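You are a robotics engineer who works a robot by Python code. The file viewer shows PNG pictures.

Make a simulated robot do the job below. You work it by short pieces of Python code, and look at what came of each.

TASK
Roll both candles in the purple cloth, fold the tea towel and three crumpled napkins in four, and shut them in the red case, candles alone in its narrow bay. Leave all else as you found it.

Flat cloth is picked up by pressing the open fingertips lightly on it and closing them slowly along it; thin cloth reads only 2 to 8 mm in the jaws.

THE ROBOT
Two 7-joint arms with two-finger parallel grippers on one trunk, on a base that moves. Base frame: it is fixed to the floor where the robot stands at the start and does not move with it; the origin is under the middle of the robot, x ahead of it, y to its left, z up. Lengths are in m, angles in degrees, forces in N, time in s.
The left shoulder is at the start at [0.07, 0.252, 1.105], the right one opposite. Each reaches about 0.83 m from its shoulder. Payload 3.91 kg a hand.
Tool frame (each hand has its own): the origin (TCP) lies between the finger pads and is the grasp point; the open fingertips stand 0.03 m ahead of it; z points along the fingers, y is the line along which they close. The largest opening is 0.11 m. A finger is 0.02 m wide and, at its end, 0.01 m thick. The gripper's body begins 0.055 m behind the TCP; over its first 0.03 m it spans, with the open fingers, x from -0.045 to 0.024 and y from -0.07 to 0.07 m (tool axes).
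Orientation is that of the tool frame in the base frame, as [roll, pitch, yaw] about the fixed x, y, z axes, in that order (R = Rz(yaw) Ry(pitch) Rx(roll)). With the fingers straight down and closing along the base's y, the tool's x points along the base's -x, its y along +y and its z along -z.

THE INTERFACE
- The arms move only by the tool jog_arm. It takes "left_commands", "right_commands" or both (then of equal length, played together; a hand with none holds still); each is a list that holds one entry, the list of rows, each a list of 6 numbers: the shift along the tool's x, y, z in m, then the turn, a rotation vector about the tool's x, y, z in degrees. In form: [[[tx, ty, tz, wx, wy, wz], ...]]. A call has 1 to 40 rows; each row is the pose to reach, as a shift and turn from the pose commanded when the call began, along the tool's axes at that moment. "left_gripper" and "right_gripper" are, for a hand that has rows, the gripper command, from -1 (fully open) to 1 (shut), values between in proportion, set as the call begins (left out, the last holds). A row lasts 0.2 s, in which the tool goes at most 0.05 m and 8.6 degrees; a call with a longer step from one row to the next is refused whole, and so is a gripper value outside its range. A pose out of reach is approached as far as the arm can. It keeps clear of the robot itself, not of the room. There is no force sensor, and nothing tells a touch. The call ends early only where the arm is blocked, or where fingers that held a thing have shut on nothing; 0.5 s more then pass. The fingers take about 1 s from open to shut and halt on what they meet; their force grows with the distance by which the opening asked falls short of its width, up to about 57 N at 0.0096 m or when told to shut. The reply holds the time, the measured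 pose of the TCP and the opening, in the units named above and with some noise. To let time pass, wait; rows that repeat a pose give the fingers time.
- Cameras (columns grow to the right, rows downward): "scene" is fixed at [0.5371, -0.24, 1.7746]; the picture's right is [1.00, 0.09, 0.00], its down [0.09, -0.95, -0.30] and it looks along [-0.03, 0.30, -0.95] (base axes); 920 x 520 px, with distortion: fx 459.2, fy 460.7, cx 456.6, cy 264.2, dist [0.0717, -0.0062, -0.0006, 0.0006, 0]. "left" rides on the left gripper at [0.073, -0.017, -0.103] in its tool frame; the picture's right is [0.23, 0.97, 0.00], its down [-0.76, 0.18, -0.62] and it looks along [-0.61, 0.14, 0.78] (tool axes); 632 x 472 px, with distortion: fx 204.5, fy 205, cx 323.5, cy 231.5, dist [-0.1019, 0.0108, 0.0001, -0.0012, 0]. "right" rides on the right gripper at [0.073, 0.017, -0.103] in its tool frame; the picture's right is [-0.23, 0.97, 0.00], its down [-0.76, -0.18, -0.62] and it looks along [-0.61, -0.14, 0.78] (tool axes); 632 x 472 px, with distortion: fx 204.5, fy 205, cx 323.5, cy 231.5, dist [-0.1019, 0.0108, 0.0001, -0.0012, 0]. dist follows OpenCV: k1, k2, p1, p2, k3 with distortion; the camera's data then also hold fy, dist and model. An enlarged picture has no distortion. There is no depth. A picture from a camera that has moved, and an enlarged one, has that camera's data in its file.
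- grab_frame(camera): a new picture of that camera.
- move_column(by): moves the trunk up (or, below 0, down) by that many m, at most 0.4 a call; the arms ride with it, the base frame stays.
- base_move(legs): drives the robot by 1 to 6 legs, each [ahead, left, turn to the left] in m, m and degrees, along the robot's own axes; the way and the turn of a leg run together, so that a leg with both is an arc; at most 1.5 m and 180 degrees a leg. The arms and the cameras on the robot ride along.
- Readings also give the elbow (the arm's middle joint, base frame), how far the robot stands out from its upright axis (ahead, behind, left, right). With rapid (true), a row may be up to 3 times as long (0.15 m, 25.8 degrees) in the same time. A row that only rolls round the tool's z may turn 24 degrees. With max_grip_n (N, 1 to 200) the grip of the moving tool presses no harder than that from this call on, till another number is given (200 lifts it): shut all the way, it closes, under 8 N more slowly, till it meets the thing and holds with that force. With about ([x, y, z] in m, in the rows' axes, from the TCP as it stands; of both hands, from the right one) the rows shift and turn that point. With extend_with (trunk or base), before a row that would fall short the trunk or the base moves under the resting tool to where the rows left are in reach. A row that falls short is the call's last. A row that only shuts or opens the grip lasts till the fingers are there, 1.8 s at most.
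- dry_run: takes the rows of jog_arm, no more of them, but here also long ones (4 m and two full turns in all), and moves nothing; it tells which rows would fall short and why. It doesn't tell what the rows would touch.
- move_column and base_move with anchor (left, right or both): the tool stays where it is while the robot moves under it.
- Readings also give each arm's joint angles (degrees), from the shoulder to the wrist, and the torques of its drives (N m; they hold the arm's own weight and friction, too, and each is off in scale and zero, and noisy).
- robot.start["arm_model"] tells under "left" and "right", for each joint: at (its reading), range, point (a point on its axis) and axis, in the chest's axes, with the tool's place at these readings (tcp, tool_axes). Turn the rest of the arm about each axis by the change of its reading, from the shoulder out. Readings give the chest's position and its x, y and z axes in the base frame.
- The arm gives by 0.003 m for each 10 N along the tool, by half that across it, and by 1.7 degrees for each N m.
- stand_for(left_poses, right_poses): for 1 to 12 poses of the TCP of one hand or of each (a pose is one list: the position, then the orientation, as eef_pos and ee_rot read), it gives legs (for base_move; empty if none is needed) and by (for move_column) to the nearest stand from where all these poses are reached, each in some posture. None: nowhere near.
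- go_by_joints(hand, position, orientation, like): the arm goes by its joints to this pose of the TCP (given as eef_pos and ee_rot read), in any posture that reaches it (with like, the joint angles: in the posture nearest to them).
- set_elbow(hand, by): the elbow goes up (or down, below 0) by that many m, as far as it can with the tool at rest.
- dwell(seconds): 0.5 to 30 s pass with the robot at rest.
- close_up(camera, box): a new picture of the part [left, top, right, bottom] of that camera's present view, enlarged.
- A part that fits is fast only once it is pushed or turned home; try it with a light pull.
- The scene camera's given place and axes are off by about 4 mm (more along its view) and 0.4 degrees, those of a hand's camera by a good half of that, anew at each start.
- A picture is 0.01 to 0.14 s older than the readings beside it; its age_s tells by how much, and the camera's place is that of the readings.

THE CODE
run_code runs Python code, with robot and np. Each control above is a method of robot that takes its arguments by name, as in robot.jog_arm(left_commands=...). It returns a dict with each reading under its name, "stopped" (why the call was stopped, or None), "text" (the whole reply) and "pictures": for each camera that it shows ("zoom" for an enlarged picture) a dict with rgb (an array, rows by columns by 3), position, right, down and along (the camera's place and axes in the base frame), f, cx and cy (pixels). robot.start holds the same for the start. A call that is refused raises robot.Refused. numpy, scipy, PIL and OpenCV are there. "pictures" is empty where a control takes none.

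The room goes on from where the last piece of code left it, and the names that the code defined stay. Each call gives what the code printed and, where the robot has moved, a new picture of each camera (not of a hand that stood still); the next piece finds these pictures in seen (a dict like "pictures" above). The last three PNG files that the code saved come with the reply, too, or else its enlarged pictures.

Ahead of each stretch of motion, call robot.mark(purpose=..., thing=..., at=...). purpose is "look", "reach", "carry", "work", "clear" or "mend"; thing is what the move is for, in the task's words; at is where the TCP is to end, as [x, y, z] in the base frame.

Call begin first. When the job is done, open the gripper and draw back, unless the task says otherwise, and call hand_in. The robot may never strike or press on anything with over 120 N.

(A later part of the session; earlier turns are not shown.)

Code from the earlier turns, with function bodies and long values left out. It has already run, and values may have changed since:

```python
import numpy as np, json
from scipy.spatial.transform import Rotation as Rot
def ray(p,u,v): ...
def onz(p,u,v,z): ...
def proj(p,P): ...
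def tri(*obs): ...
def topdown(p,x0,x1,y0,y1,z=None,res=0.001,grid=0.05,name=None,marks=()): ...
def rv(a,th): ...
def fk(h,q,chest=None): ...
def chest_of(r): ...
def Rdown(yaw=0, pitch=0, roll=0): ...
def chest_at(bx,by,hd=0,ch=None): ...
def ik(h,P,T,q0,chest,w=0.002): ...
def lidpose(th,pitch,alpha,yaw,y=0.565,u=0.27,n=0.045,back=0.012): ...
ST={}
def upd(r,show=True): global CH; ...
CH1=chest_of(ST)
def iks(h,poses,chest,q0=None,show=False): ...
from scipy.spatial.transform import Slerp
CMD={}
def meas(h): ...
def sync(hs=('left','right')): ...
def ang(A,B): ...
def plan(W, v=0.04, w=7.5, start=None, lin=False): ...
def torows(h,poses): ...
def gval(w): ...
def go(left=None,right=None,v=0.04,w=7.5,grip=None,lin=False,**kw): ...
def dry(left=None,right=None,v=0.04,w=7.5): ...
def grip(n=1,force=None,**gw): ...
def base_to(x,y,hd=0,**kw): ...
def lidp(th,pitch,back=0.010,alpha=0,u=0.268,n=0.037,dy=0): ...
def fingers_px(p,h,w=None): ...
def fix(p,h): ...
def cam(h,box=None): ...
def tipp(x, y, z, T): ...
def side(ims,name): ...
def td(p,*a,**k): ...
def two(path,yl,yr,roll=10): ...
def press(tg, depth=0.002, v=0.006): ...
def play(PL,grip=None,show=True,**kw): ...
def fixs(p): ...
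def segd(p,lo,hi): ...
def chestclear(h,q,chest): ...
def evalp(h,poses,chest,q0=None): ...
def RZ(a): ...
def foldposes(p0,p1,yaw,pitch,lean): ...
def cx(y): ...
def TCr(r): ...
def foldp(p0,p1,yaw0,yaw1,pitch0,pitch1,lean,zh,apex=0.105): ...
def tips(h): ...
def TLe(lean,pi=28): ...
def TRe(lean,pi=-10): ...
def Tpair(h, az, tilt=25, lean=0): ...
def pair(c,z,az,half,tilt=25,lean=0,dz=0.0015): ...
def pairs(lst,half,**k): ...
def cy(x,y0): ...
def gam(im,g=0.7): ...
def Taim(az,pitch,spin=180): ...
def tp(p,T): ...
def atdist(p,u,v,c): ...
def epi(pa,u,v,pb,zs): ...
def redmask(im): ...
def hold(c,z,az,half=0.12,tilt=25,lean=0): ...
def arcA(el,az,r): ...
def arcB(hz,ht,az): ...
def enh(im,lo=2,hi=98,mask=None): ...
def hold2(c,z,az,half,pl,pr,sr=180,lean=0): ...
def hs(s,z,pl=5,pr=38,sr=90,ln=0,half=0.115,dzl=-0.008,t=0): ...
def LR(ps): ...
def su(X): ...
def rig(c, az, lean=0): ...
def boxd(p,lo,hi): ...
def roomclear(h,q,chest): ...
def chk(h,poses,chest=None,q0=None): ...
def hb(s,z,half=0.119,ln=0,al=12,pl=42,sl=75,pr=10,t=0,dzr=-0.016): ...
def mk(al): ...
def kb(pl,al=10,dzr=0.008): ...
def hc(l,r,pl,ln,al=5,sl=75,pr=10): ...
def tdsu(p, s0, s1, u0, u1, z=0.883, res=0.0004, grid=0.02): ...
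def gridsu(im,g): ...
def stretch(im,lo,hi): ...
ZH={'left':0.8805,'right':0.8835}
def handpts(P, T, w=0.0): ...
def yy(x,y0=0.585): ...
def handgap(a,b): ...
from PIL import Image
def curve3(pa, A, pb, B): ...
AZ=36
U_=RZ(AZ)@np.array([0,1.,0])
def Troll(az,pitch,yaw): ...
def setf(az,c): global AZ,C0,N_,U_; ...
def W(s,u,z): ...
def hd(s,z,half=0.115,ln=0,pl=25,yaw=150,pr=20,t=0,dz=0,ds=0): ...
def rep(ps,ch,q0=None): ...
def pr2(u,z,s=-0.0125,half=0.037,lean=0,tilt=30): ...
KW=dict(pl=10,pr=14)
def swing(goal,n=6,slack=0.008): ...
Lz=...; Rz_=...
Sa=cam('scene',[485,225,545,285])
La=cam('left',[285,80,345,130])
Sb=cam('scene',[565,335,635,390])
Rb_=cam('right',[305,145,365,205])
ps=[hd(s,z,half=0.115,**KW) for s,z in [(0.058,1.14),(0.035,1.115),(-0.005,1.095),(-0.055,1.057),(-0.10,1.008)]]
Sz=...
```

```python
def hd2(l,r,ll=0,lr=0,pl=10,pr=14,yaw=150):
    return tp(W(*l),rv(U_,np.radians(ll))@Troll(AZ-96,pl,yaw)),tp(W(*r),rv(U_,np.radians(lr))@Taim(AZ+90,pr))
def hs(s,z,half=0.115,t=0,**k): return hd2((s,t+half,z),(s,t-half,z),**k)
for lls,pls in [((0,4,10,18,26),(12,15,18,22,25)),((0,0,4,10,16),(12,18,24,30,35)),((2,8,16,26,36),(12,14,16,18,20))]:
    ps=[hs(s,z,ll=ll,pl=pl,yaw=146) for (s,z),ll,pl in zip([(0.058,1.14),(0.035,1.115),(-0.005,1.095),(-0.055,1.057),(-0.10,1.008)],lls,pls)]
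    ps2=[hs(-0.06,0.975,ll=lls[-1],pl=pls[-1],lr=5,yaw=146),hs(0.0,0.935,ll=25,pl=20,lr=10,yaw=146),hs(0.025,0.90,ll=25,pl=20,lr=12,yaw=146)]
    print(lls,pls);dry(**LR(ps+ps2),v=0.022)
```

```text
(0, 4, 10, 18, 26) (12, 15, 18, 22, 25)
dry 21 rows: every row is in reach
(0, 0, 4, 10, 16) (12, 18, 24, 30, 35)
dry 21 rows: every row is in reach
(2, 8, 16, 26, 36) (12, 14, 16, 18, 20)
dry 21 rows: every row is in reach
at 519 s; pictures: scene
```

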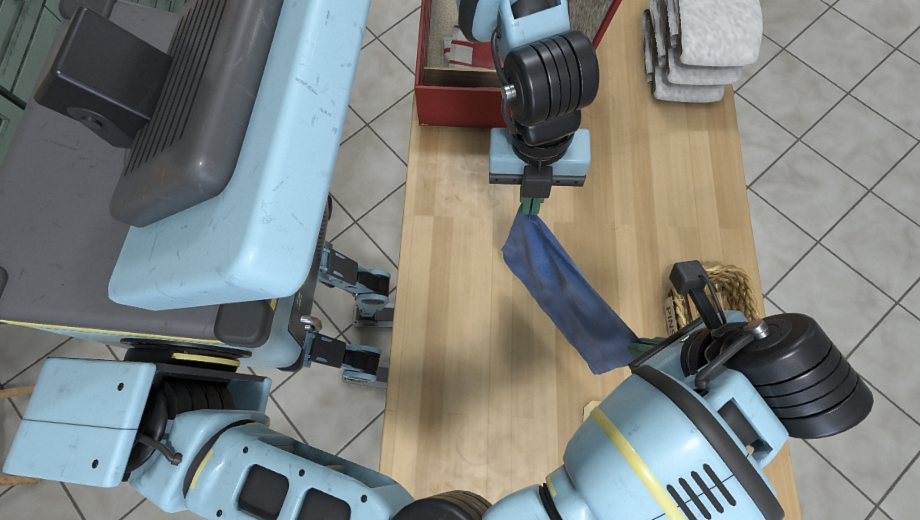

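```python
lls,pls=(0,3,8,16,24),(12,15,18,22,25)
ps=[hs(s,z,ll=ll,pl=pl,yaw=146) for (s,z),ll,pl in zip([(0.058,1.14),(0.035,1.115),(-0.005,1.095),(-0.055,1.057),(-0.10,1.008)],lls,pls)]
if dry(**LR(ps),v=0.022):
    robot.mark(purpose='work',thing='first fold of the blue napkin',at=list(ps[-1][0][0]))
    go(**LR(ps),v=0.022)
    Sz=cam('scene',[440,190,680,430]);Image.fromarray(gam(Sz['rgb'],0.8)).save('sz.png')
```

```text
dry 13 rows: every row is in reach
left at [ 0.4942 -0.0403  1.0325] err [-0.0009  0.0006  0.0002] 0.2 deg w 0.0016 q [ 142.    9. -140.  130.  -58.    1.  170.] rows 13
right at [ 0.6357 -0.2478  1.0372] err [-0.      0.      0.0001] 0.0 deg w 0.0016 q [ 109.   51. -101.  106.  -74.   79.  -74.] rows 13
at 522 s; pictures: scene, right, left, sz.png
```

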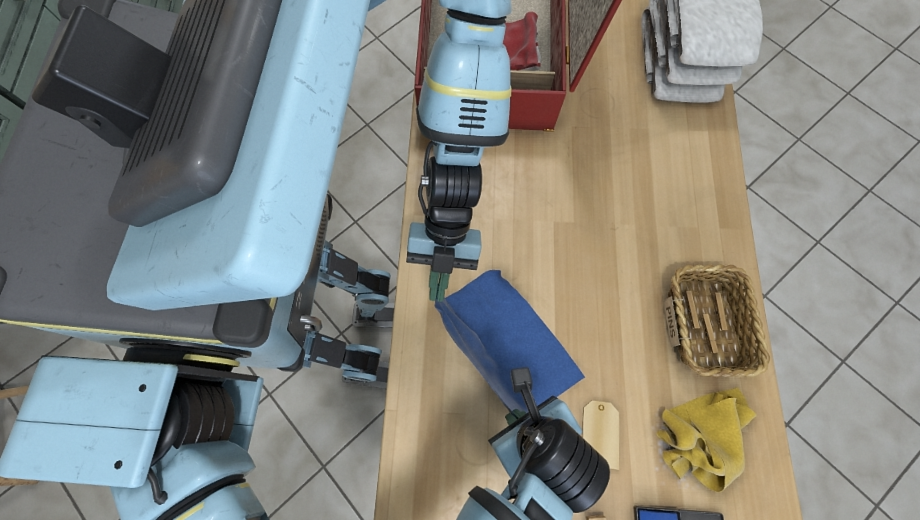

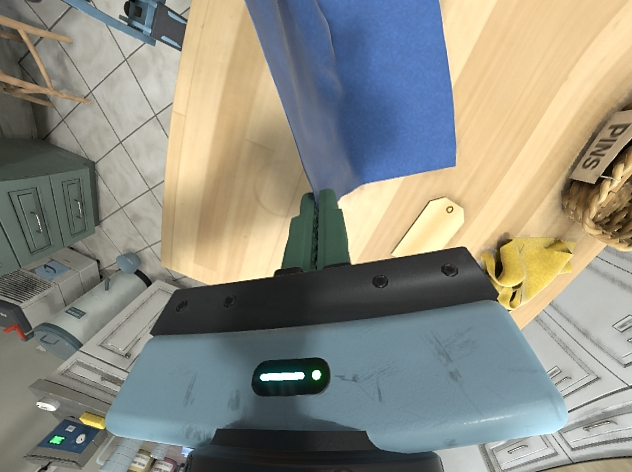

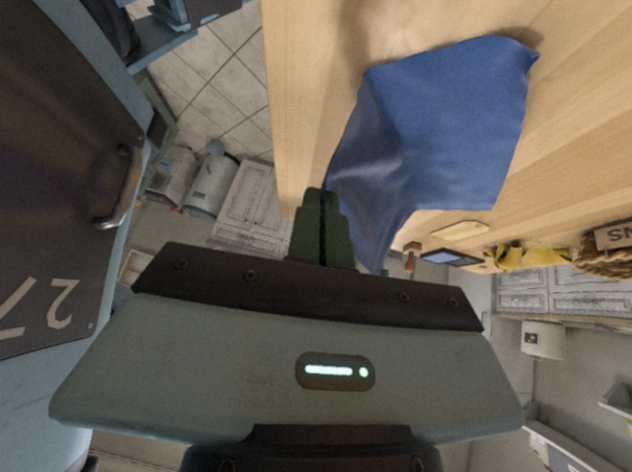

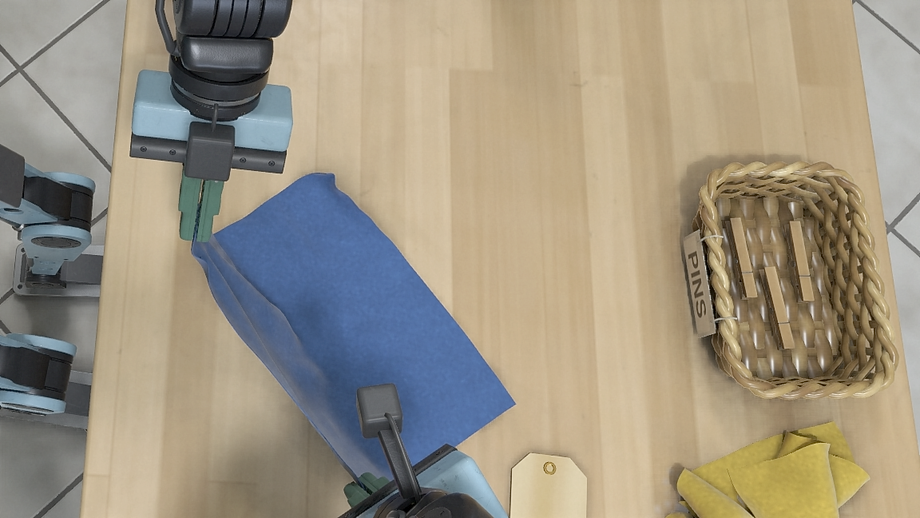

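```python
R=cam('right');L=cam('left')
print('C scene',su(onz(Sz,515,404,0.881)),'right cam',su(onz(R,456,166,0.881)),'left',su(onz(L,493,210,0.881)))
X,r=tri((Sz,334,174),(L,540,55));print('D',su(X),r)
for p in [(303,175),(260,205),(215,235),(350,195),(400,255),(455,320),(460,443)]: print(p,su(onz(Sz,*p,0.881)))
im,g=tdsu(Sz,-0.16,0.12,-0.18,0.18,z=0.881);Image.fromarray(gridsu(im,g)).save('a.png')
```

```text
C scene [ 0.0617 -0.1327  0.881 ] right cam [ 0.068  -0.1361  0.881 ] left [ 0.0762 -0.1377  0.881 ]
D [0.0427 0.1226 0.8957] [0.003, 0.003]
(303, 175) [0.0181 0.1393 0.881 ]
(260, 205) [-0.0314  0.136   0.881 ]
(215, 235) [-0.0815  0.1337  0.881 ]
(350, 195) [0.0446 0.1001 0.881 ]
(400, 255) [0.0518 0.0289 0.881 ]
(455, 320) [ 0.0599 -0.0456  0.881 ]
(460, 443) [ 0.0019 -0.134   0.881 ]
at 522 s; pictures: a.png
```

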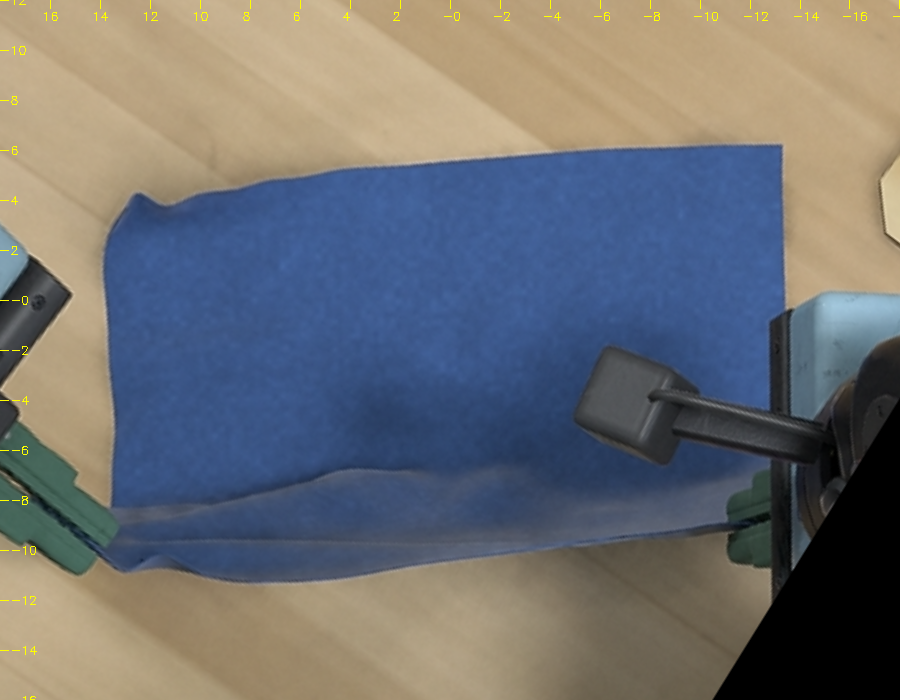

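```python
ps=[hd2((-0.072,0.116,0.995),(-0.068,-0.114,0.995),ll=20,lr=4,pl=22,yaw=138),
    hd2((-0.026,0.116,0.966),(-0.018,-0.114,0.966),ll=20,lr=9,pl=18,yaw=138),
    hd2((0.008,0.117,0.927),(0.018,-0.114,0.927),ll=22,lr=14,pl=16,yaw=138),
    hd2((0.022,0.117,0.898),(0.033,-0.114,0.898),ll=24,lr=18,pl=16,yaw=138)]
if dry(**LR(ps),v=0.025):
    robot.mark(purpose='work',thing='first fold of the blue napkin',at=list(ps[-1][0][0]))
    go(**LR(ps),v=[0.028,0.028,0.022,0.015])
    Sz=cam('scene',[440,220,660,440])
    im,g=tdsu(Sz,-0.12,0.12,-0.18,0.18,z=0.886);Image.fromarray(gridsu(im,g)).save('a.png')
```

```text
dry 8 rows: every row is in reach
left at [0.5941 0.0313 0.9244] err [-0.0001  0.0005  0.0004] 0.2 deg w 0.0016 q [ 115.   25. -132.  106.  -56.   30.  133.] rows 9
right at [ 0.7485 -0.1614  0.9263] err [-0.      0.0002  0.0006] 0.2 deg w 0.0016 q [  96.   10. -105.   45.  -70.   92.  -92.] rows 9
at 525 s; pictures: scene, right, left, a.png
```

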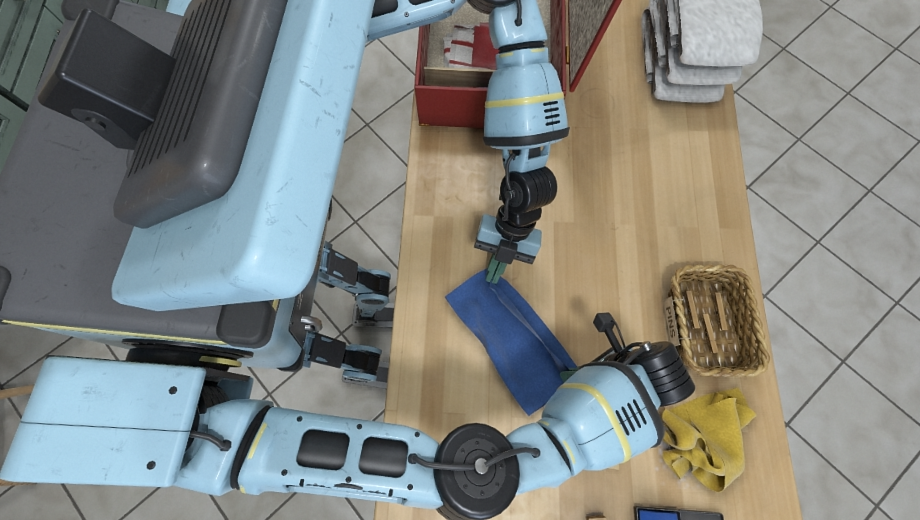

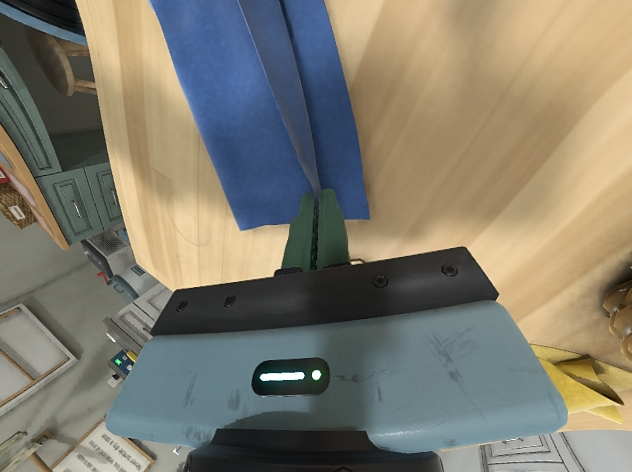

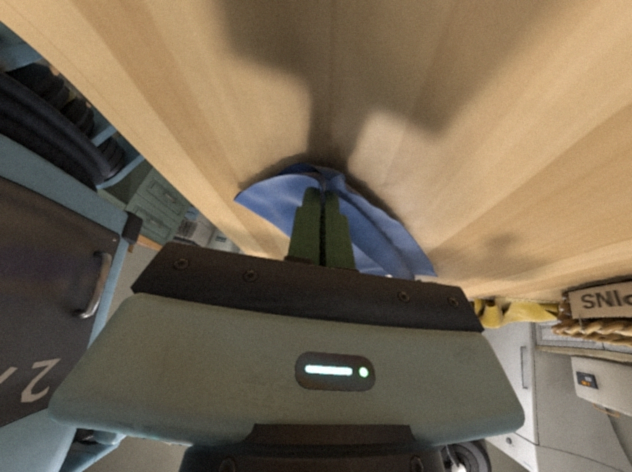

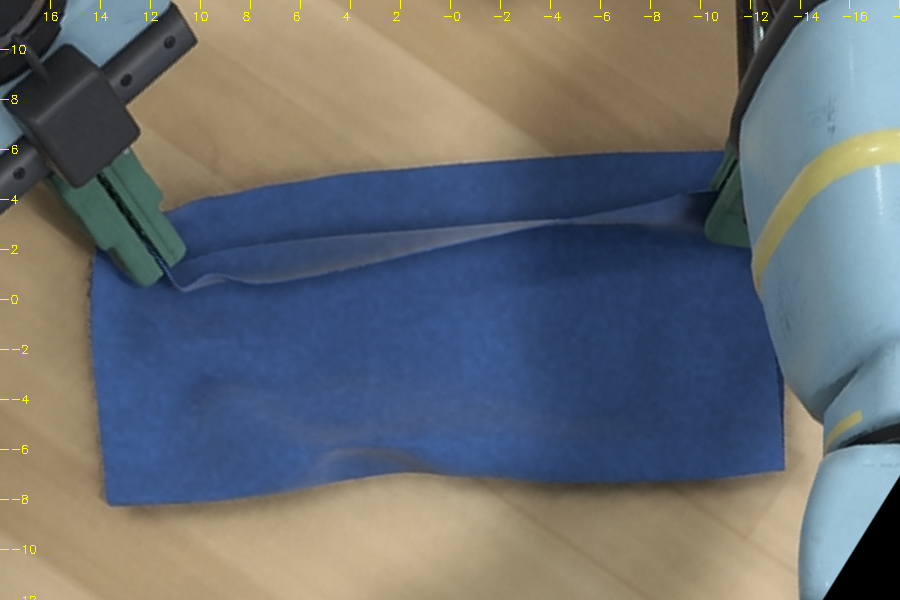

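```python
robot.mark(purpose='clear',thing='blue napkin',at=list(W(0.07,0.12,0.97)))
grip(left=0.016,right=0.016)
ps=[hd2((0.036,0.119,0.903),(0.047,-0.116,0.903),ll=24,lr=18,pl=16,yaw=138),
    hd2((0.058,0.122,0.922),(0.062,-0.118,0.922),ll=22,lr=12,pl=16,yaw=132),
    hd2((0.066,0.125,0.99),(0.04,-0.125,0.99),ll=10,lr=0,pl=14,yaw=115)]
if dry(**LR(ps),v=0.025):
    go(**LR(ps),v=[0.015,0.022,0.035])
    Sz=cam('scene',[440,220,660,440])
    im,g=tdsu(Sz,-0.12,0.12,-0.18,0.18,z=0.886);Image.fromarray(gridsu(im,g)).save('a.png')
```

```text
left at [0.5942 0.031  0.9239] err [-0.      0.0002 -0.0001] 0.2 deg w 0.0157 q [ 115.   25. -132.  106.  -56.   30.  133.] rows 1
right at [ 0.7485 -0.1616  0.9261] err [-0.     -0.      0.0004] 0.2 deg w 0.0157 q [  96.   10. -105.   45.  -70.   92.  -92.] rows 1
dry 6 rows: every row is in reach
left at [0.6197 0.0589 1.0185] err [-0.0001  0.0001 -0.    ] 0.2 deg w 0.0157 q [ 130.   27. -130.  112.  -66.   40.  123.] rows 7
right at [ 0.7535 -0.1711  1.0185] err [-0.      0.0005 -0.0006] 0.2 deg w 0.0157 q [ 106.   26. -101.   71.  -71.   80.  -85.] rows 7
at 527 s; pictures: scene, right, left, a.png
```

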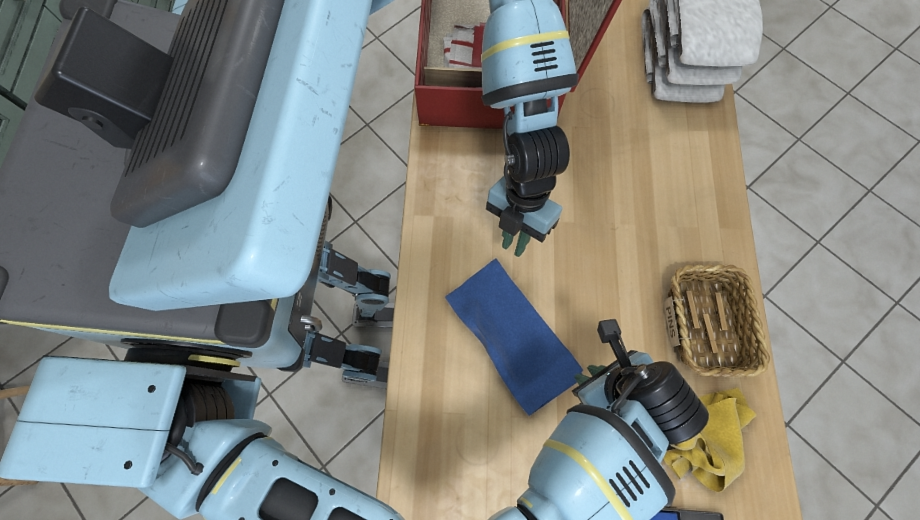

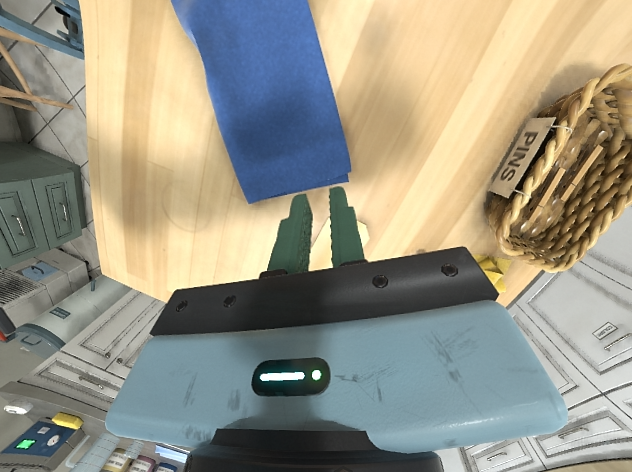

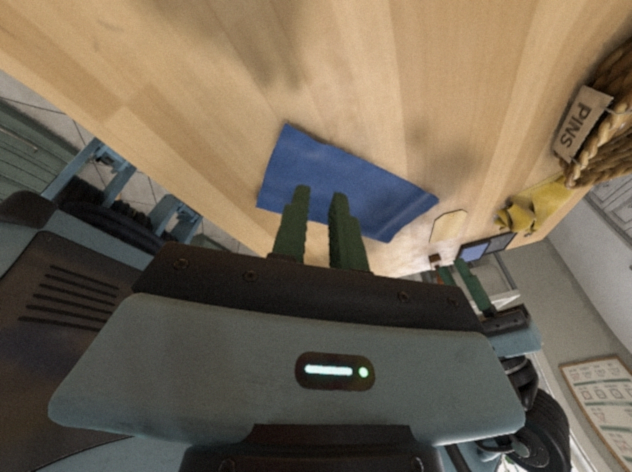

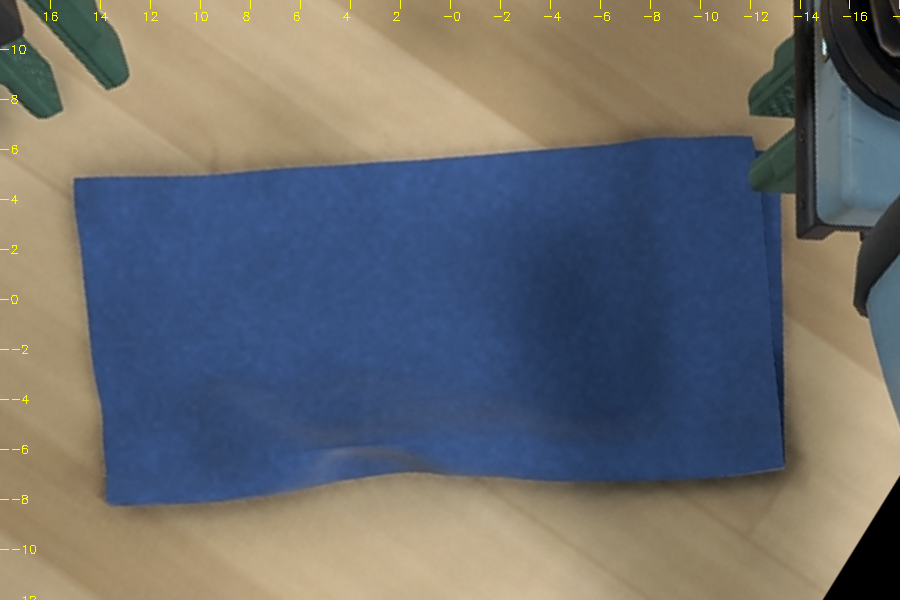

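```python
old=dict(fl=W(0.048,0.150,0),nl=W(-0.081,0.137,0),nr=W(-0.068,-0.133,0),frt=W(0.065,-0.120,0),frl=W(0.059,-0.132,0),l1a=W(0.018,0.139,0),l1b=W(-0.08,0.134,0))
R=cam('right');L=cam('left')
print('right cam:',su(onz(R,249,204,0.886)),su(onz(R,351,170,0.883)),su(onz(R,349,181,0.881)))
print('left cam:',su(onz(L,286,122,0.886)),su(onz(L,256,206,0.886)))
c=W(-0.009,0.007,0);setf(40,c)
for k,v in old.items(): print(k,su(v))
def Tin(h,az,tilt=32,lean=0): return Tpair(h,az,tilt,lean)@rv([0,0,1],np.pi)
def pin(u,z,s=0,half=0.038,lean=0,tilt=32,du=0,dz=0.003):
    # both cameras inward; lean>0: tips toward -U
    return tipp(*W(s+half,u+du,0)[:2],z,Tin('left',AZ-90,tilt,lean)),tipp(*W(s-half,u-du,0)[:2],z+dz,Tin('right',AZ-90,tilt,lean))
print('gap',handgap(*pin(0.11,0.885)))
q0={'left':[100,30,-110,95,-64,65,90],'right':[92,20,-110,120,-140,70,-95]}
for b in [(0.2,-0.10),(0.22,-0.13),(0.22,-0.16),(0.2,-0.16)]:
    ch=chest_at(*b,0,CH1)
    for u,ln in ((0.11,0),(-0.11,0),(-0.105,-25)):
        print(b,u,ln,rep([pin(u,0.885,lean=ln)]*3,ch,q0))
```

```text
right cam: [-0.0664 -0.1359  0.886 ] [ 0.0705 -0.122   0.883 ] [ 0.0659 -0.1349  0.881 ]
left cam: [0.0589 0.1499 0.886 ] [-0.0755  0.1322  0.886 ]
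fl [0.0644 0.1398 0.    ]
nl [-0.0651  0.1336  0.    ]
nr [-0.0662 -0.1367  0.    ]
frt [ 0.0673 -0.1307  0.    ]
frl [ 0.0606 -0.1424  0.    ]
l1a [0.0339 0.1304 0.    ]
l1b [-0.0643  0.1305  0.    ]
gap 0.076
(0.2, -0.1) 0.11 0 [('l', 0.0, 0.145, 93.0, 93.0, 35.0, 65.0, [98, 36, -110, 93, -61, 66, 85]), ('r', 0.0, 0.076, 121.0, 121.0, 10.0, 72.0, [91, 10, -110, 122, -145, 72, -95])]
(0.2, -0.1) -0.11 0 [('l', 0.011, 0.019, 10.0, 11.0, -15.0, 87.0, [89, -15, -102, 11, -55, 88, 63]), ('r', 0.0, 0.154, 114.0, 114.0, 38.0, 43.0, [101, 39, -116, 114, -133, 44, -124])]
(0.2, -0.1) -0.105 -25 [('l', 0.067, 0.013, 10.0, 10.0, -17.0, 96.0, [90, -18, -106, 11, -59, 97, 77]), ('r', 0.0, 0.17, 104.0, 104.0, 46.0, 38.0, [81, 47, -91, 104, -95, 39, -161])]
(0.22, -0.13) 0.11 0 [('l', 0.0, 0.159, 98.0, 98.0, 41.0, 65.0, [98, 41, -111, 99, -63, 65, 85]), ('r', 0.0, 0.057, 119.0, 119.0, 4.0, 75.0, [90, 4, -110, 120, -145, 76, -93])]
(0.22, -0.13) -0.11 0 [('l', 0.0, 0.053, 35.0, 35.0, -1.0, 82.0, [92, -2, -103, 36, -55, 82, 71]), ('r', 0.0, 0.145, 116.0, 116.0, 35.0, 48.0, [99, 35, -115, 117, -136, 48, -118])]
(0.22, -0.13) -0.105 -25 [('l', 0.043, 0.017, 10.0, 10.0, -16.0, 100.0, [90, -16, -107, 11, -58, 101, 75]), ('r', 0.0, 0.164, 107.0, 107.0, 43.0, 34.0, [86, 44, -99, 108, -102, 35, -149])]
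(0.22, -0.16) 0.11 0 [('l', 0.0, 0.168, 99.0, 99.0, 45.0, 66.0, [99, 45, -112, 99, -63, 67, 82]), ('r', 0.0, 0.056, 114.0, 114.0, 0.0, 75.0, [89, -1, -109, 115, -143, 76, -93])]
(0.22, -0.16) -0.11 0 [('l', 0.0, 0.067, 42.0, 42.0, 4.0, 81.0, [92, 4, -103, 42, -55, 81, 71]), ('r', 0.0, 0.133, 114.0, 114.0, 30.0, 50.0, [98, 30, -113, 115, -136, 50, -116])]
(0.22, -0.16) -0.105 -25 [('l', 0.035, 0.022, 10.0, 10.0, -14.0, 102.0, [90, -14, -108, 11, -58, 103, 73]), ('r', 0.0, 0.153, 106.0, 106.0, 38.0, 34.0, [88, 39, -101, 107, -105, 34, -143])]
(0.2, -0.16) 0.11 0 [('l', 0.0, 0.163, 94.0, 94.0, 43.0, 68.0, [98, 43, -111, 94, -61, 69, 79]), ('r', 0.0, 0.058, 112.0, 112.0, 0.0, 72.0, [90, 0, -108, 112, -142, 73, -96])]
(0.2, -0.16) -0.11 0 [('l', 0.0, 0.049, 25.0, 25.0, -3.0, 86.0, [91, -3, -102, 25, -55, 87, 64]), ('r', 0.0, 0.132, 110.0, 110.0, 29.0, 48.0, [99, 30, -113, 111, -133, 48, -119])]
(0.2, -0.16) -0.105 -25 [('l', 0.05, 0.023, 10.0, 10.0, -13.0, 100.0, [90, -14, -109, 11, -57, 101, 72]), ('r', 0.0, 0.15, 102.0, 102.0, 37.0, 37.0, [85, 38, -96, 102, -102, 37, -149])]
at 527 s; pictures: none, as the robot has not moved
```

```python
def pin(u,z,s=0,half=0.038,lean=0,tl=31,tr=32,du=0,dz=0.003):
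    return tipp(*W(s+half,u+du,0)[:2],z,Tin('left',AZ-90,tl,lean)),tipp(*W(s-half,u-du,0)[:2],z+dz,Tin('right',AZ-90,tr,lean))
ch=chest_at(0.23,-0.165,0,CH1)
for a in [pin(0.11,0.885),pin(-0.11,0.885,tl=24,tr=39),pin(-0.135,0.90,tl=24,tr=39),pin(-0.10,0.89,tl=24,tr=39,lean=-12)]:
    print(rep([a]*3,ch,q0),handgap(*a))
robot.mark(purpose='reach',thing='left end of the half-folded blue napkin',at=list(pin(0.11,0.885)[0][0]))
base_to(0.23,-0.165)
print(ST['robot x, y, heading'],tips('left'),tips('right'))
ps=[pin(0.108,0.93,s=0.002)]
dry(**LR(ps))
```

```text
[('l', 0.0, 0.171, 102.0, 102.0, 46.0, 65.0, [99, 47, -113, 102, -64, 66, 83]), ('r', 0.0, 0.047, 114.0, 114.0, -2.0, 77.0, [89, -2, -109, 115, -144, 77, -92])] 0.076
[('l', 0.0, 0.079, 57.0, 57.0, 8.0, 73.0, [96, 9, -107, 57, -61, 73, 81]), ('r', 0.0, 0.139, 118.0, 118.0, 32.0, 50.0, [95, 33, -113, 119, -150, 50, -108])] 0.076
[('l', 0.0, 0.065, 48.0, 48.0, 3.0, 76.0, [97, 3, -106, 49, -60, 77, 79]), ('r', 0.0, 0.146, 118.0, 118.0, 35.0, 47.0, [98, 36, -113, 119, -146, 47, -112])] 0.076
[('l', 0.0, 0.058, 43.0, 43.0, 0.0, 86.0, [96, 0, -109, 43, -59, 87, 81]), ('r', 0.0, 0.147, 117.0, 117.0, 36.0, 39.0, [94, 36, -111, 117, -143, 39, -110])] 0.076
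t 529.6 stopped None base [0.2349, -0.1611, 0.2] chest [0.2401, -0.164, 1.2407] bow 13.3
  left [0.649, -0.0806, 1.0187] [170.3, 15.4, 55.8] w 0.0157 q [130.5, 27.0, -130.4, 112.1, -65.6, 40.5, 122.8]
  right [0.782, -0.3108, 1.0188] [-179.9, -13.9, 126.9] w 0.0157 q [105.9, 26.5, -100.7, 71.2, -70.7, 80.4, -85.0]
[0.2349, -0.1611, 0.2] [ 0.6488 -0.0899  0.9902] [ 0.7776 -0.3051  0.9897]
dry 15 rows: every row is in reach
at 530 s; pictures: scene, right, left
```

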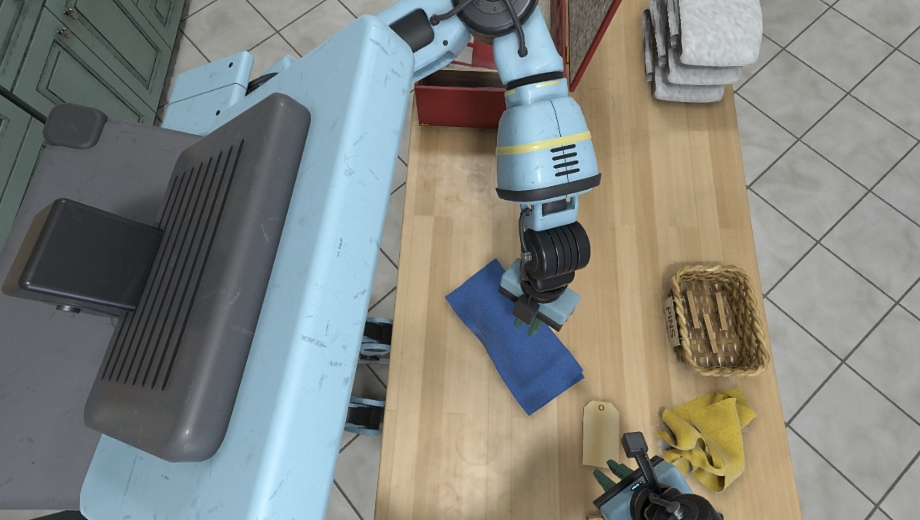

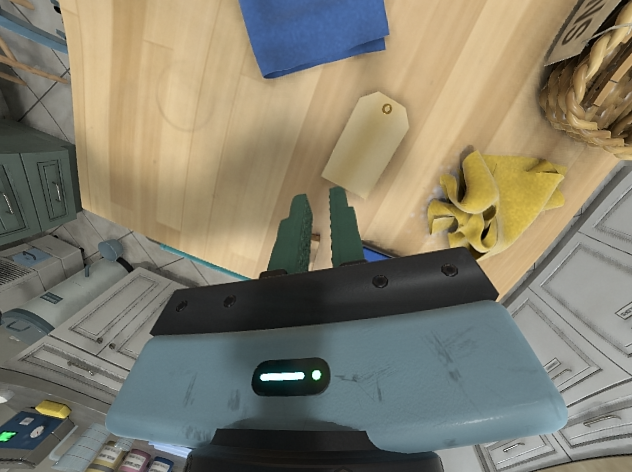

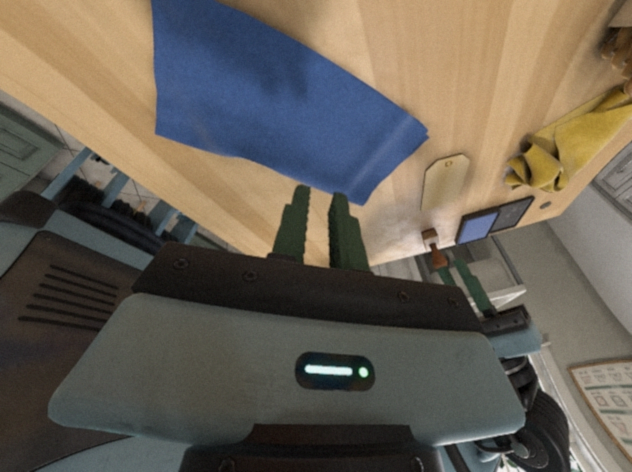

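```python
ps=[pin(0.108,0.915,s=0.002)]
mid=lambda h,i,z:(lambda P,T:(np.array([P[0],P[1],z]),T))((CMD[h][0]*0.3+ps[0][i][0]*0.7),Slerp([0,1],Rot.from_matrix([CMD[h][1],ps[0][i][1]]))(0.75).as_matrix())
way=dict(left=[mid('left',0,0.995),ps[0][0]],right=[mid('right',1,0.995),ps[0][1]])
PL=plan(way);print(min(handgap(a,b) for a,b in zip(PL['left'],PL['right'])))
if dry(**way):
    go(**way,grip=dict(left=0.044,right=0.044))
    L=cam('left');R=cam('right')
    a,g=tdsu(L,-0.09,0.09,0.04,0.17,z=0.883,res=0.0003,grid=0.01);b,g=tdsu(R,-0.09,0.09,0.04,0.17,z=0.883,res=0.0003,grid=0.01)
    side([gridsu(gam(a,0.6),g),gridsu(gam(b,0.8),g)],'a.png')
```

```text
0.024
dry 15 rows: every row is in reach
left at [0.6031 0.0288 0.9457] err [-0.0006  0.0002 -0.0002] 0.3 deg w 0.0437 q [ 114.   44. -127.  105.  -54.   60.   80.] rows 15
right at [ 0.5206 -0.0403  0.9489] err [-0.0008  0.0002  0.0002] 0.1 deg w 0.0437 q [ 106.   -7. -115.  118. -135.   69.  -80.] rows 15
at 533 s; pictures: scene, right, left, a.png
```

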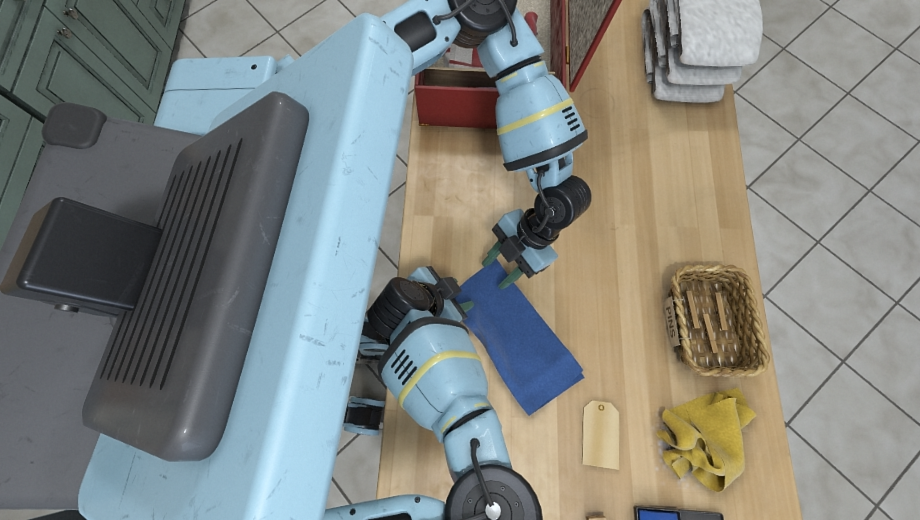

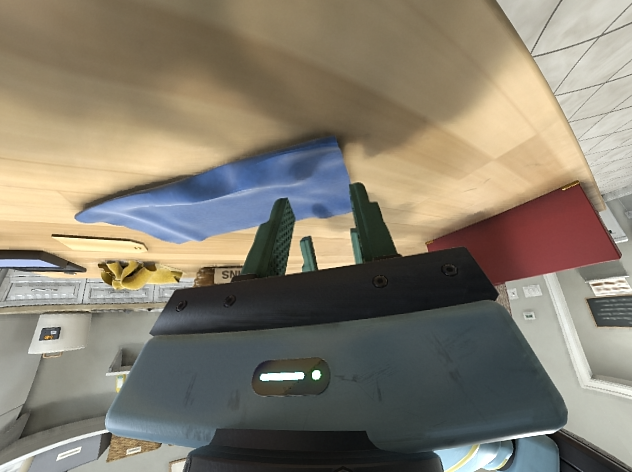

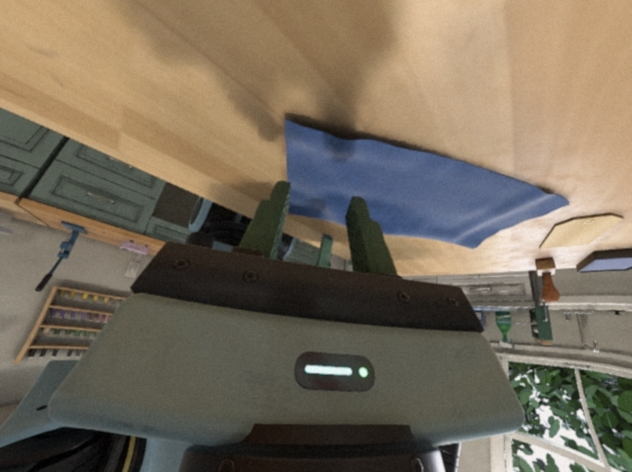

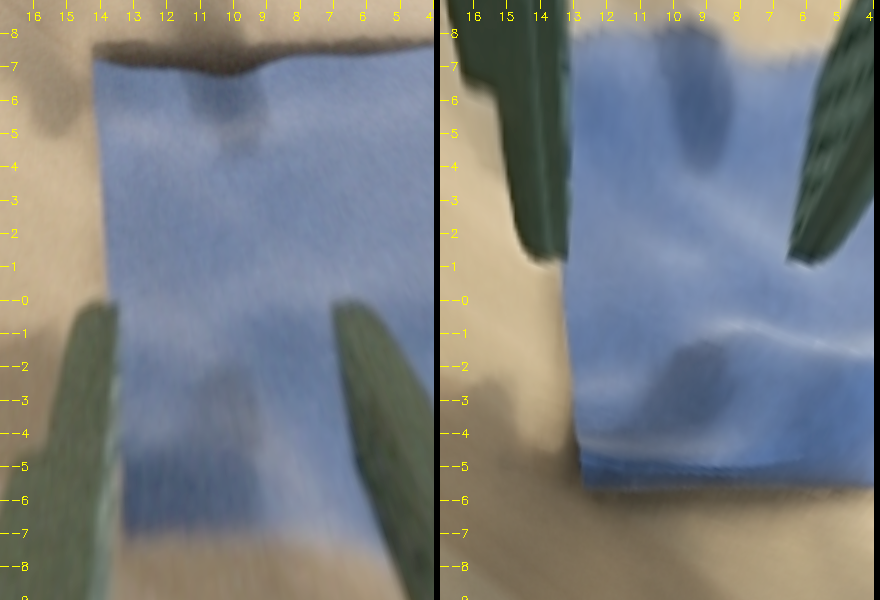

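```python
print(ZH)
TL,TR=Tin('left',AZ-90,31),Tin('right',AZ-90,32)
pl_,pr_=W(0.044,0.1085,0),W(-0.033,0.103,0)
robot.mark(purpose='reach',thing='left end of the half-folded blue napkin',at=list(tipp(*pl_[:2],0.881,TL)[0]))
press({'left':(pl_[0],pl_[1],TL),'right':(pr_[0],pr_[1],TR)})
Lz=cam('left',[240,100,420,240]);Rz_=cam('right',[220,100,400,240]);side([gam(Lz['rgb'],0.6),gam(Rz_['rgb'],0.8)],'a.png')
```

```text
{'left': 0.8805, 'right': 0.8835}
give {'left': np.float64(0.0005), 'right': np.float64(0.001)}
give {'left': np.float64(0.0023), 'right': np.float64(0.0028)}
left tips [0.5944 0.0219 0.884 ] low corner z 0.8788
right tips [ 0.5384 -0.0323  0.8876] low corner z 0.8823
at 535 s; pictures: scene, right, left, a.png
```

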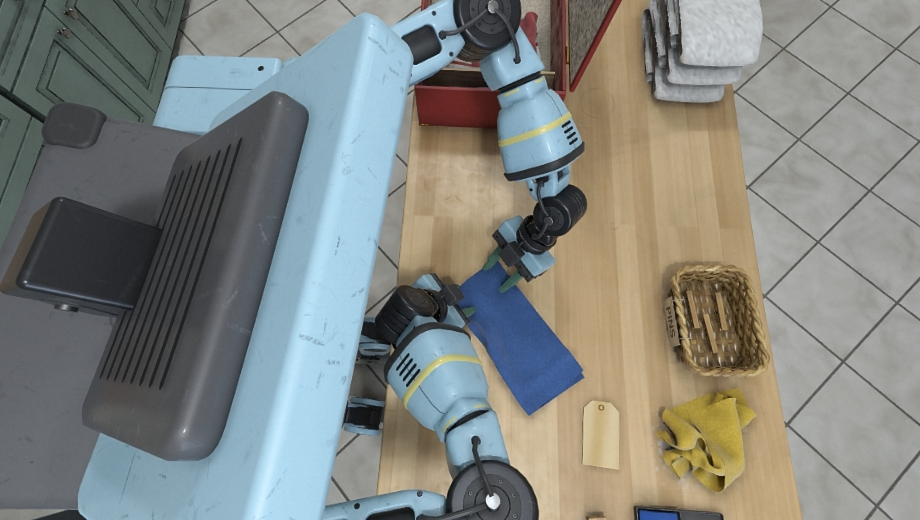

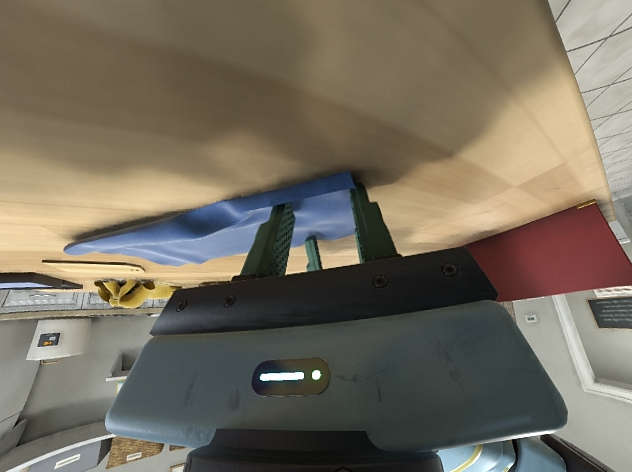

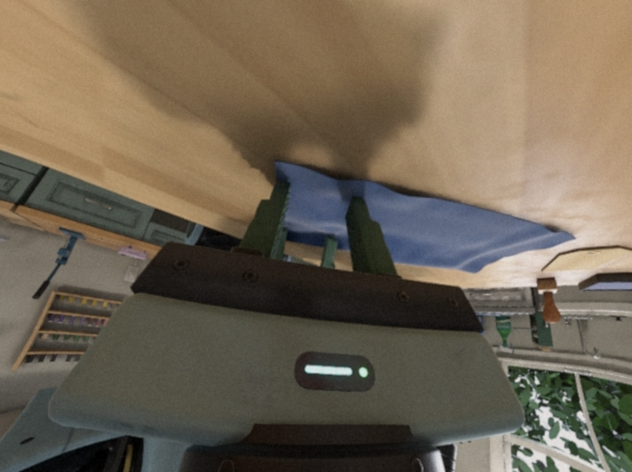

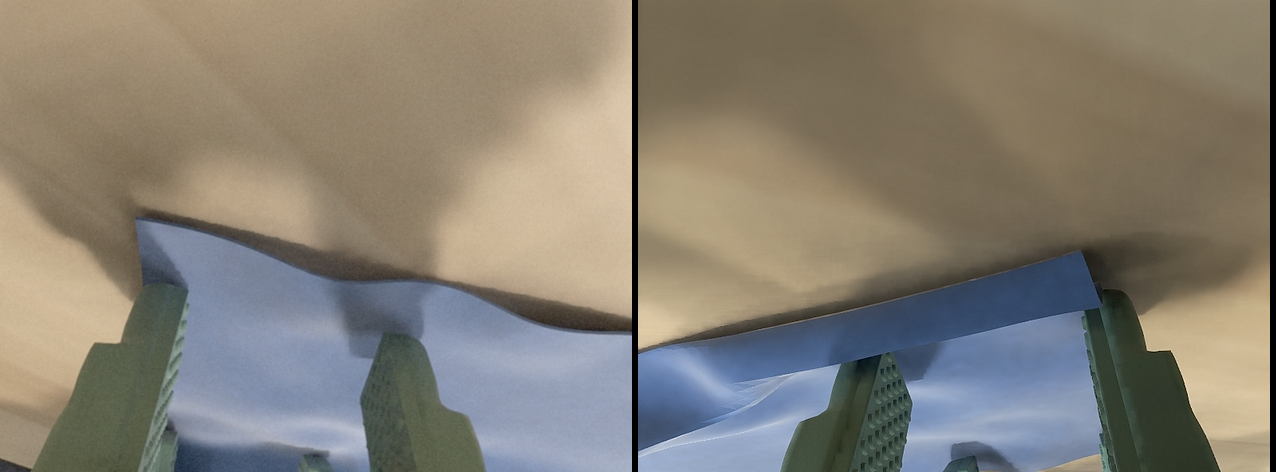

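```python
robot.mark(purpose='work',thing='second fold of the blue napkin',at=list(CMD['left'][0]))
grip(left=0,right=0,force=7)
grip(left=0,right=0,force=40)
Lz=cam('left',[240,100,420,240]);Rz_=cam('right',[220,100,400,240]);side([gam(Lz['rgb'],0.6),gam(Rz_['rgb'],0.8)],'a.png')
```

```text
left at [0.6068 0.0311 0.9098] err [ 0.0004 -0.0004  0.0024] 0.3 deg w 0.0124 q [ 109.   42. -127.  101.  -55.   58.   77.] rows 1
right at [ 0.5259 -0.0424  0.913 ] err [-0.001  -0.      0.0028] 0.4 deg w 0.0022 q [ 101.   -7. -119.  115. -140.   66.  -79.] rows 1
left at [0.6066 0.0311 0.9098] err [ 0.0002 -0.0004  0.0024] 0.1 deg w 0.0095 q [ 109.   42. -127.  101.  -55.   58.   77.] rows 1
right at [ 0.5259 -0.0423  0.9131] err [-0.001   0.0001  0.0029] 0.1 deg w 0.0019 q [ 102.   -7. -119.  114. -140.   66.  -79.] rows 1
at 539 s; pictures: scene, right, left, a.png
```

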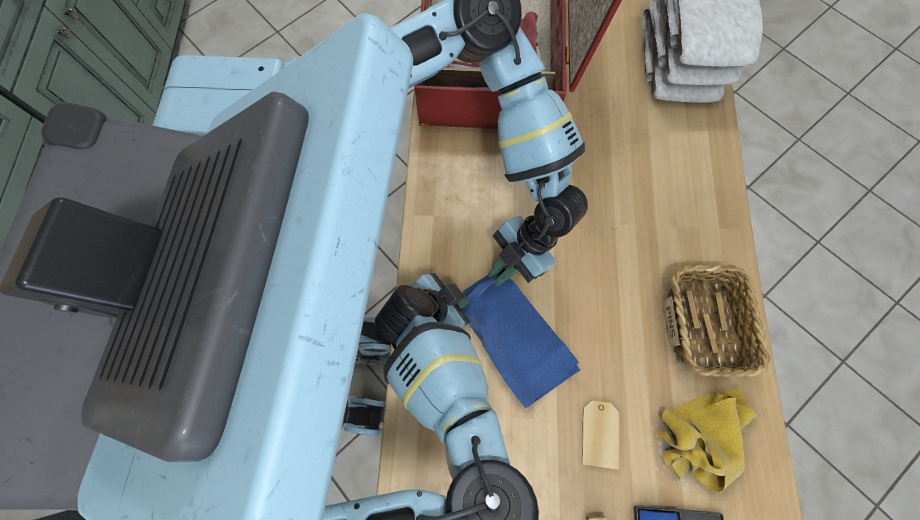

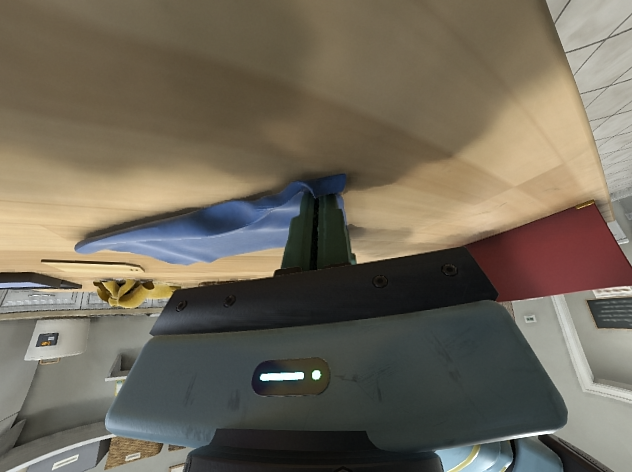

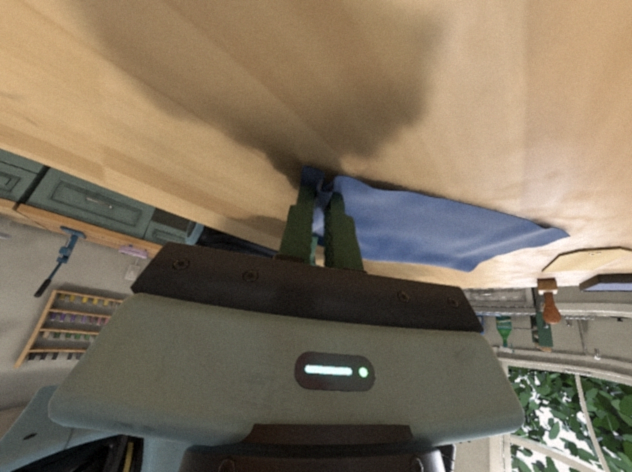

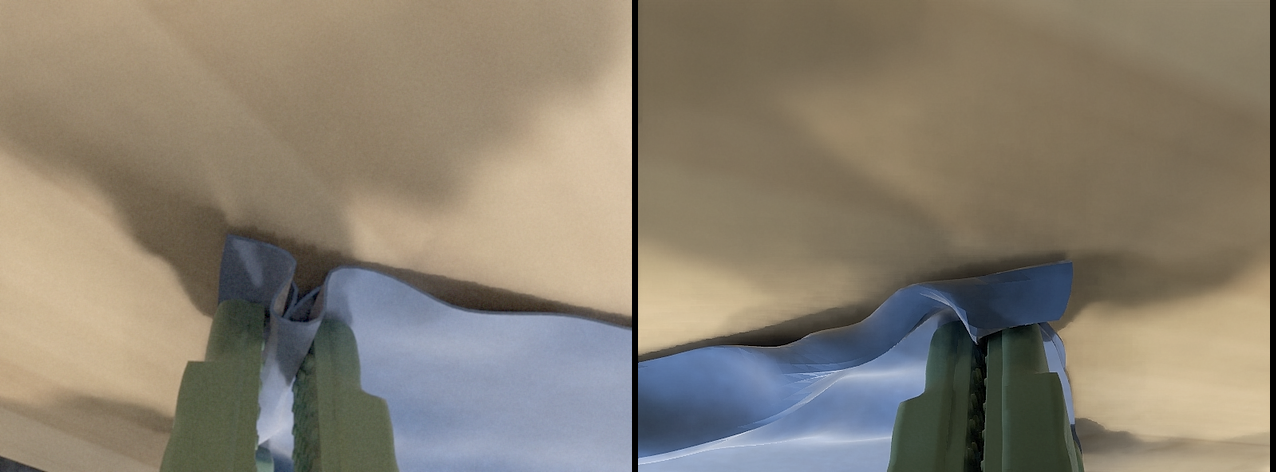

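```python
def pf(u,z,lean=0,tl=31,tr=32,ds=0,du=0.003,dz=0.0035,half=0.0385):
    return pin(u,z,s=0.0055+ds,half=half,lean=lean,tl=tl,tr=tr,du=du,dz=dz)
ps=[pf(0.103,0.893),pf(0.085,0.922,lean=-5),pf(0.055,0.945,lean=-10,tl=30,tr=33)]
if dry(**LR(ps),v=0.02):
    go(**LR(ps),v=[0.012,0.02,0.02])
    Lz=cam('left',[200,60,460,280]);Rz_=cam('right',[180,60,440,280]);side([gam(Lz['rgb'],0.6),gam(Rz_['rgb'],0.8)],'a.png')
```

```text
dry 6 rows: every row is in reach
left at [ 0.6409 -0.0099  0.975 ] err [-0.0005  0.001  -0.0005] 0.1 deg w 0.0092 q [ 114.   31. -124.   92.  -48.   72.   85.] rows 6
right at [ 0.5613 -0.0856  0.9793] err [-0.0009 -0.0005  0.0007] 0.3 deg w 0.0019 q [ 109.    9. -114.  124. -135.   55.  -84.] rows 6
at 541 s; pictures: scene, right, left, a.png
```

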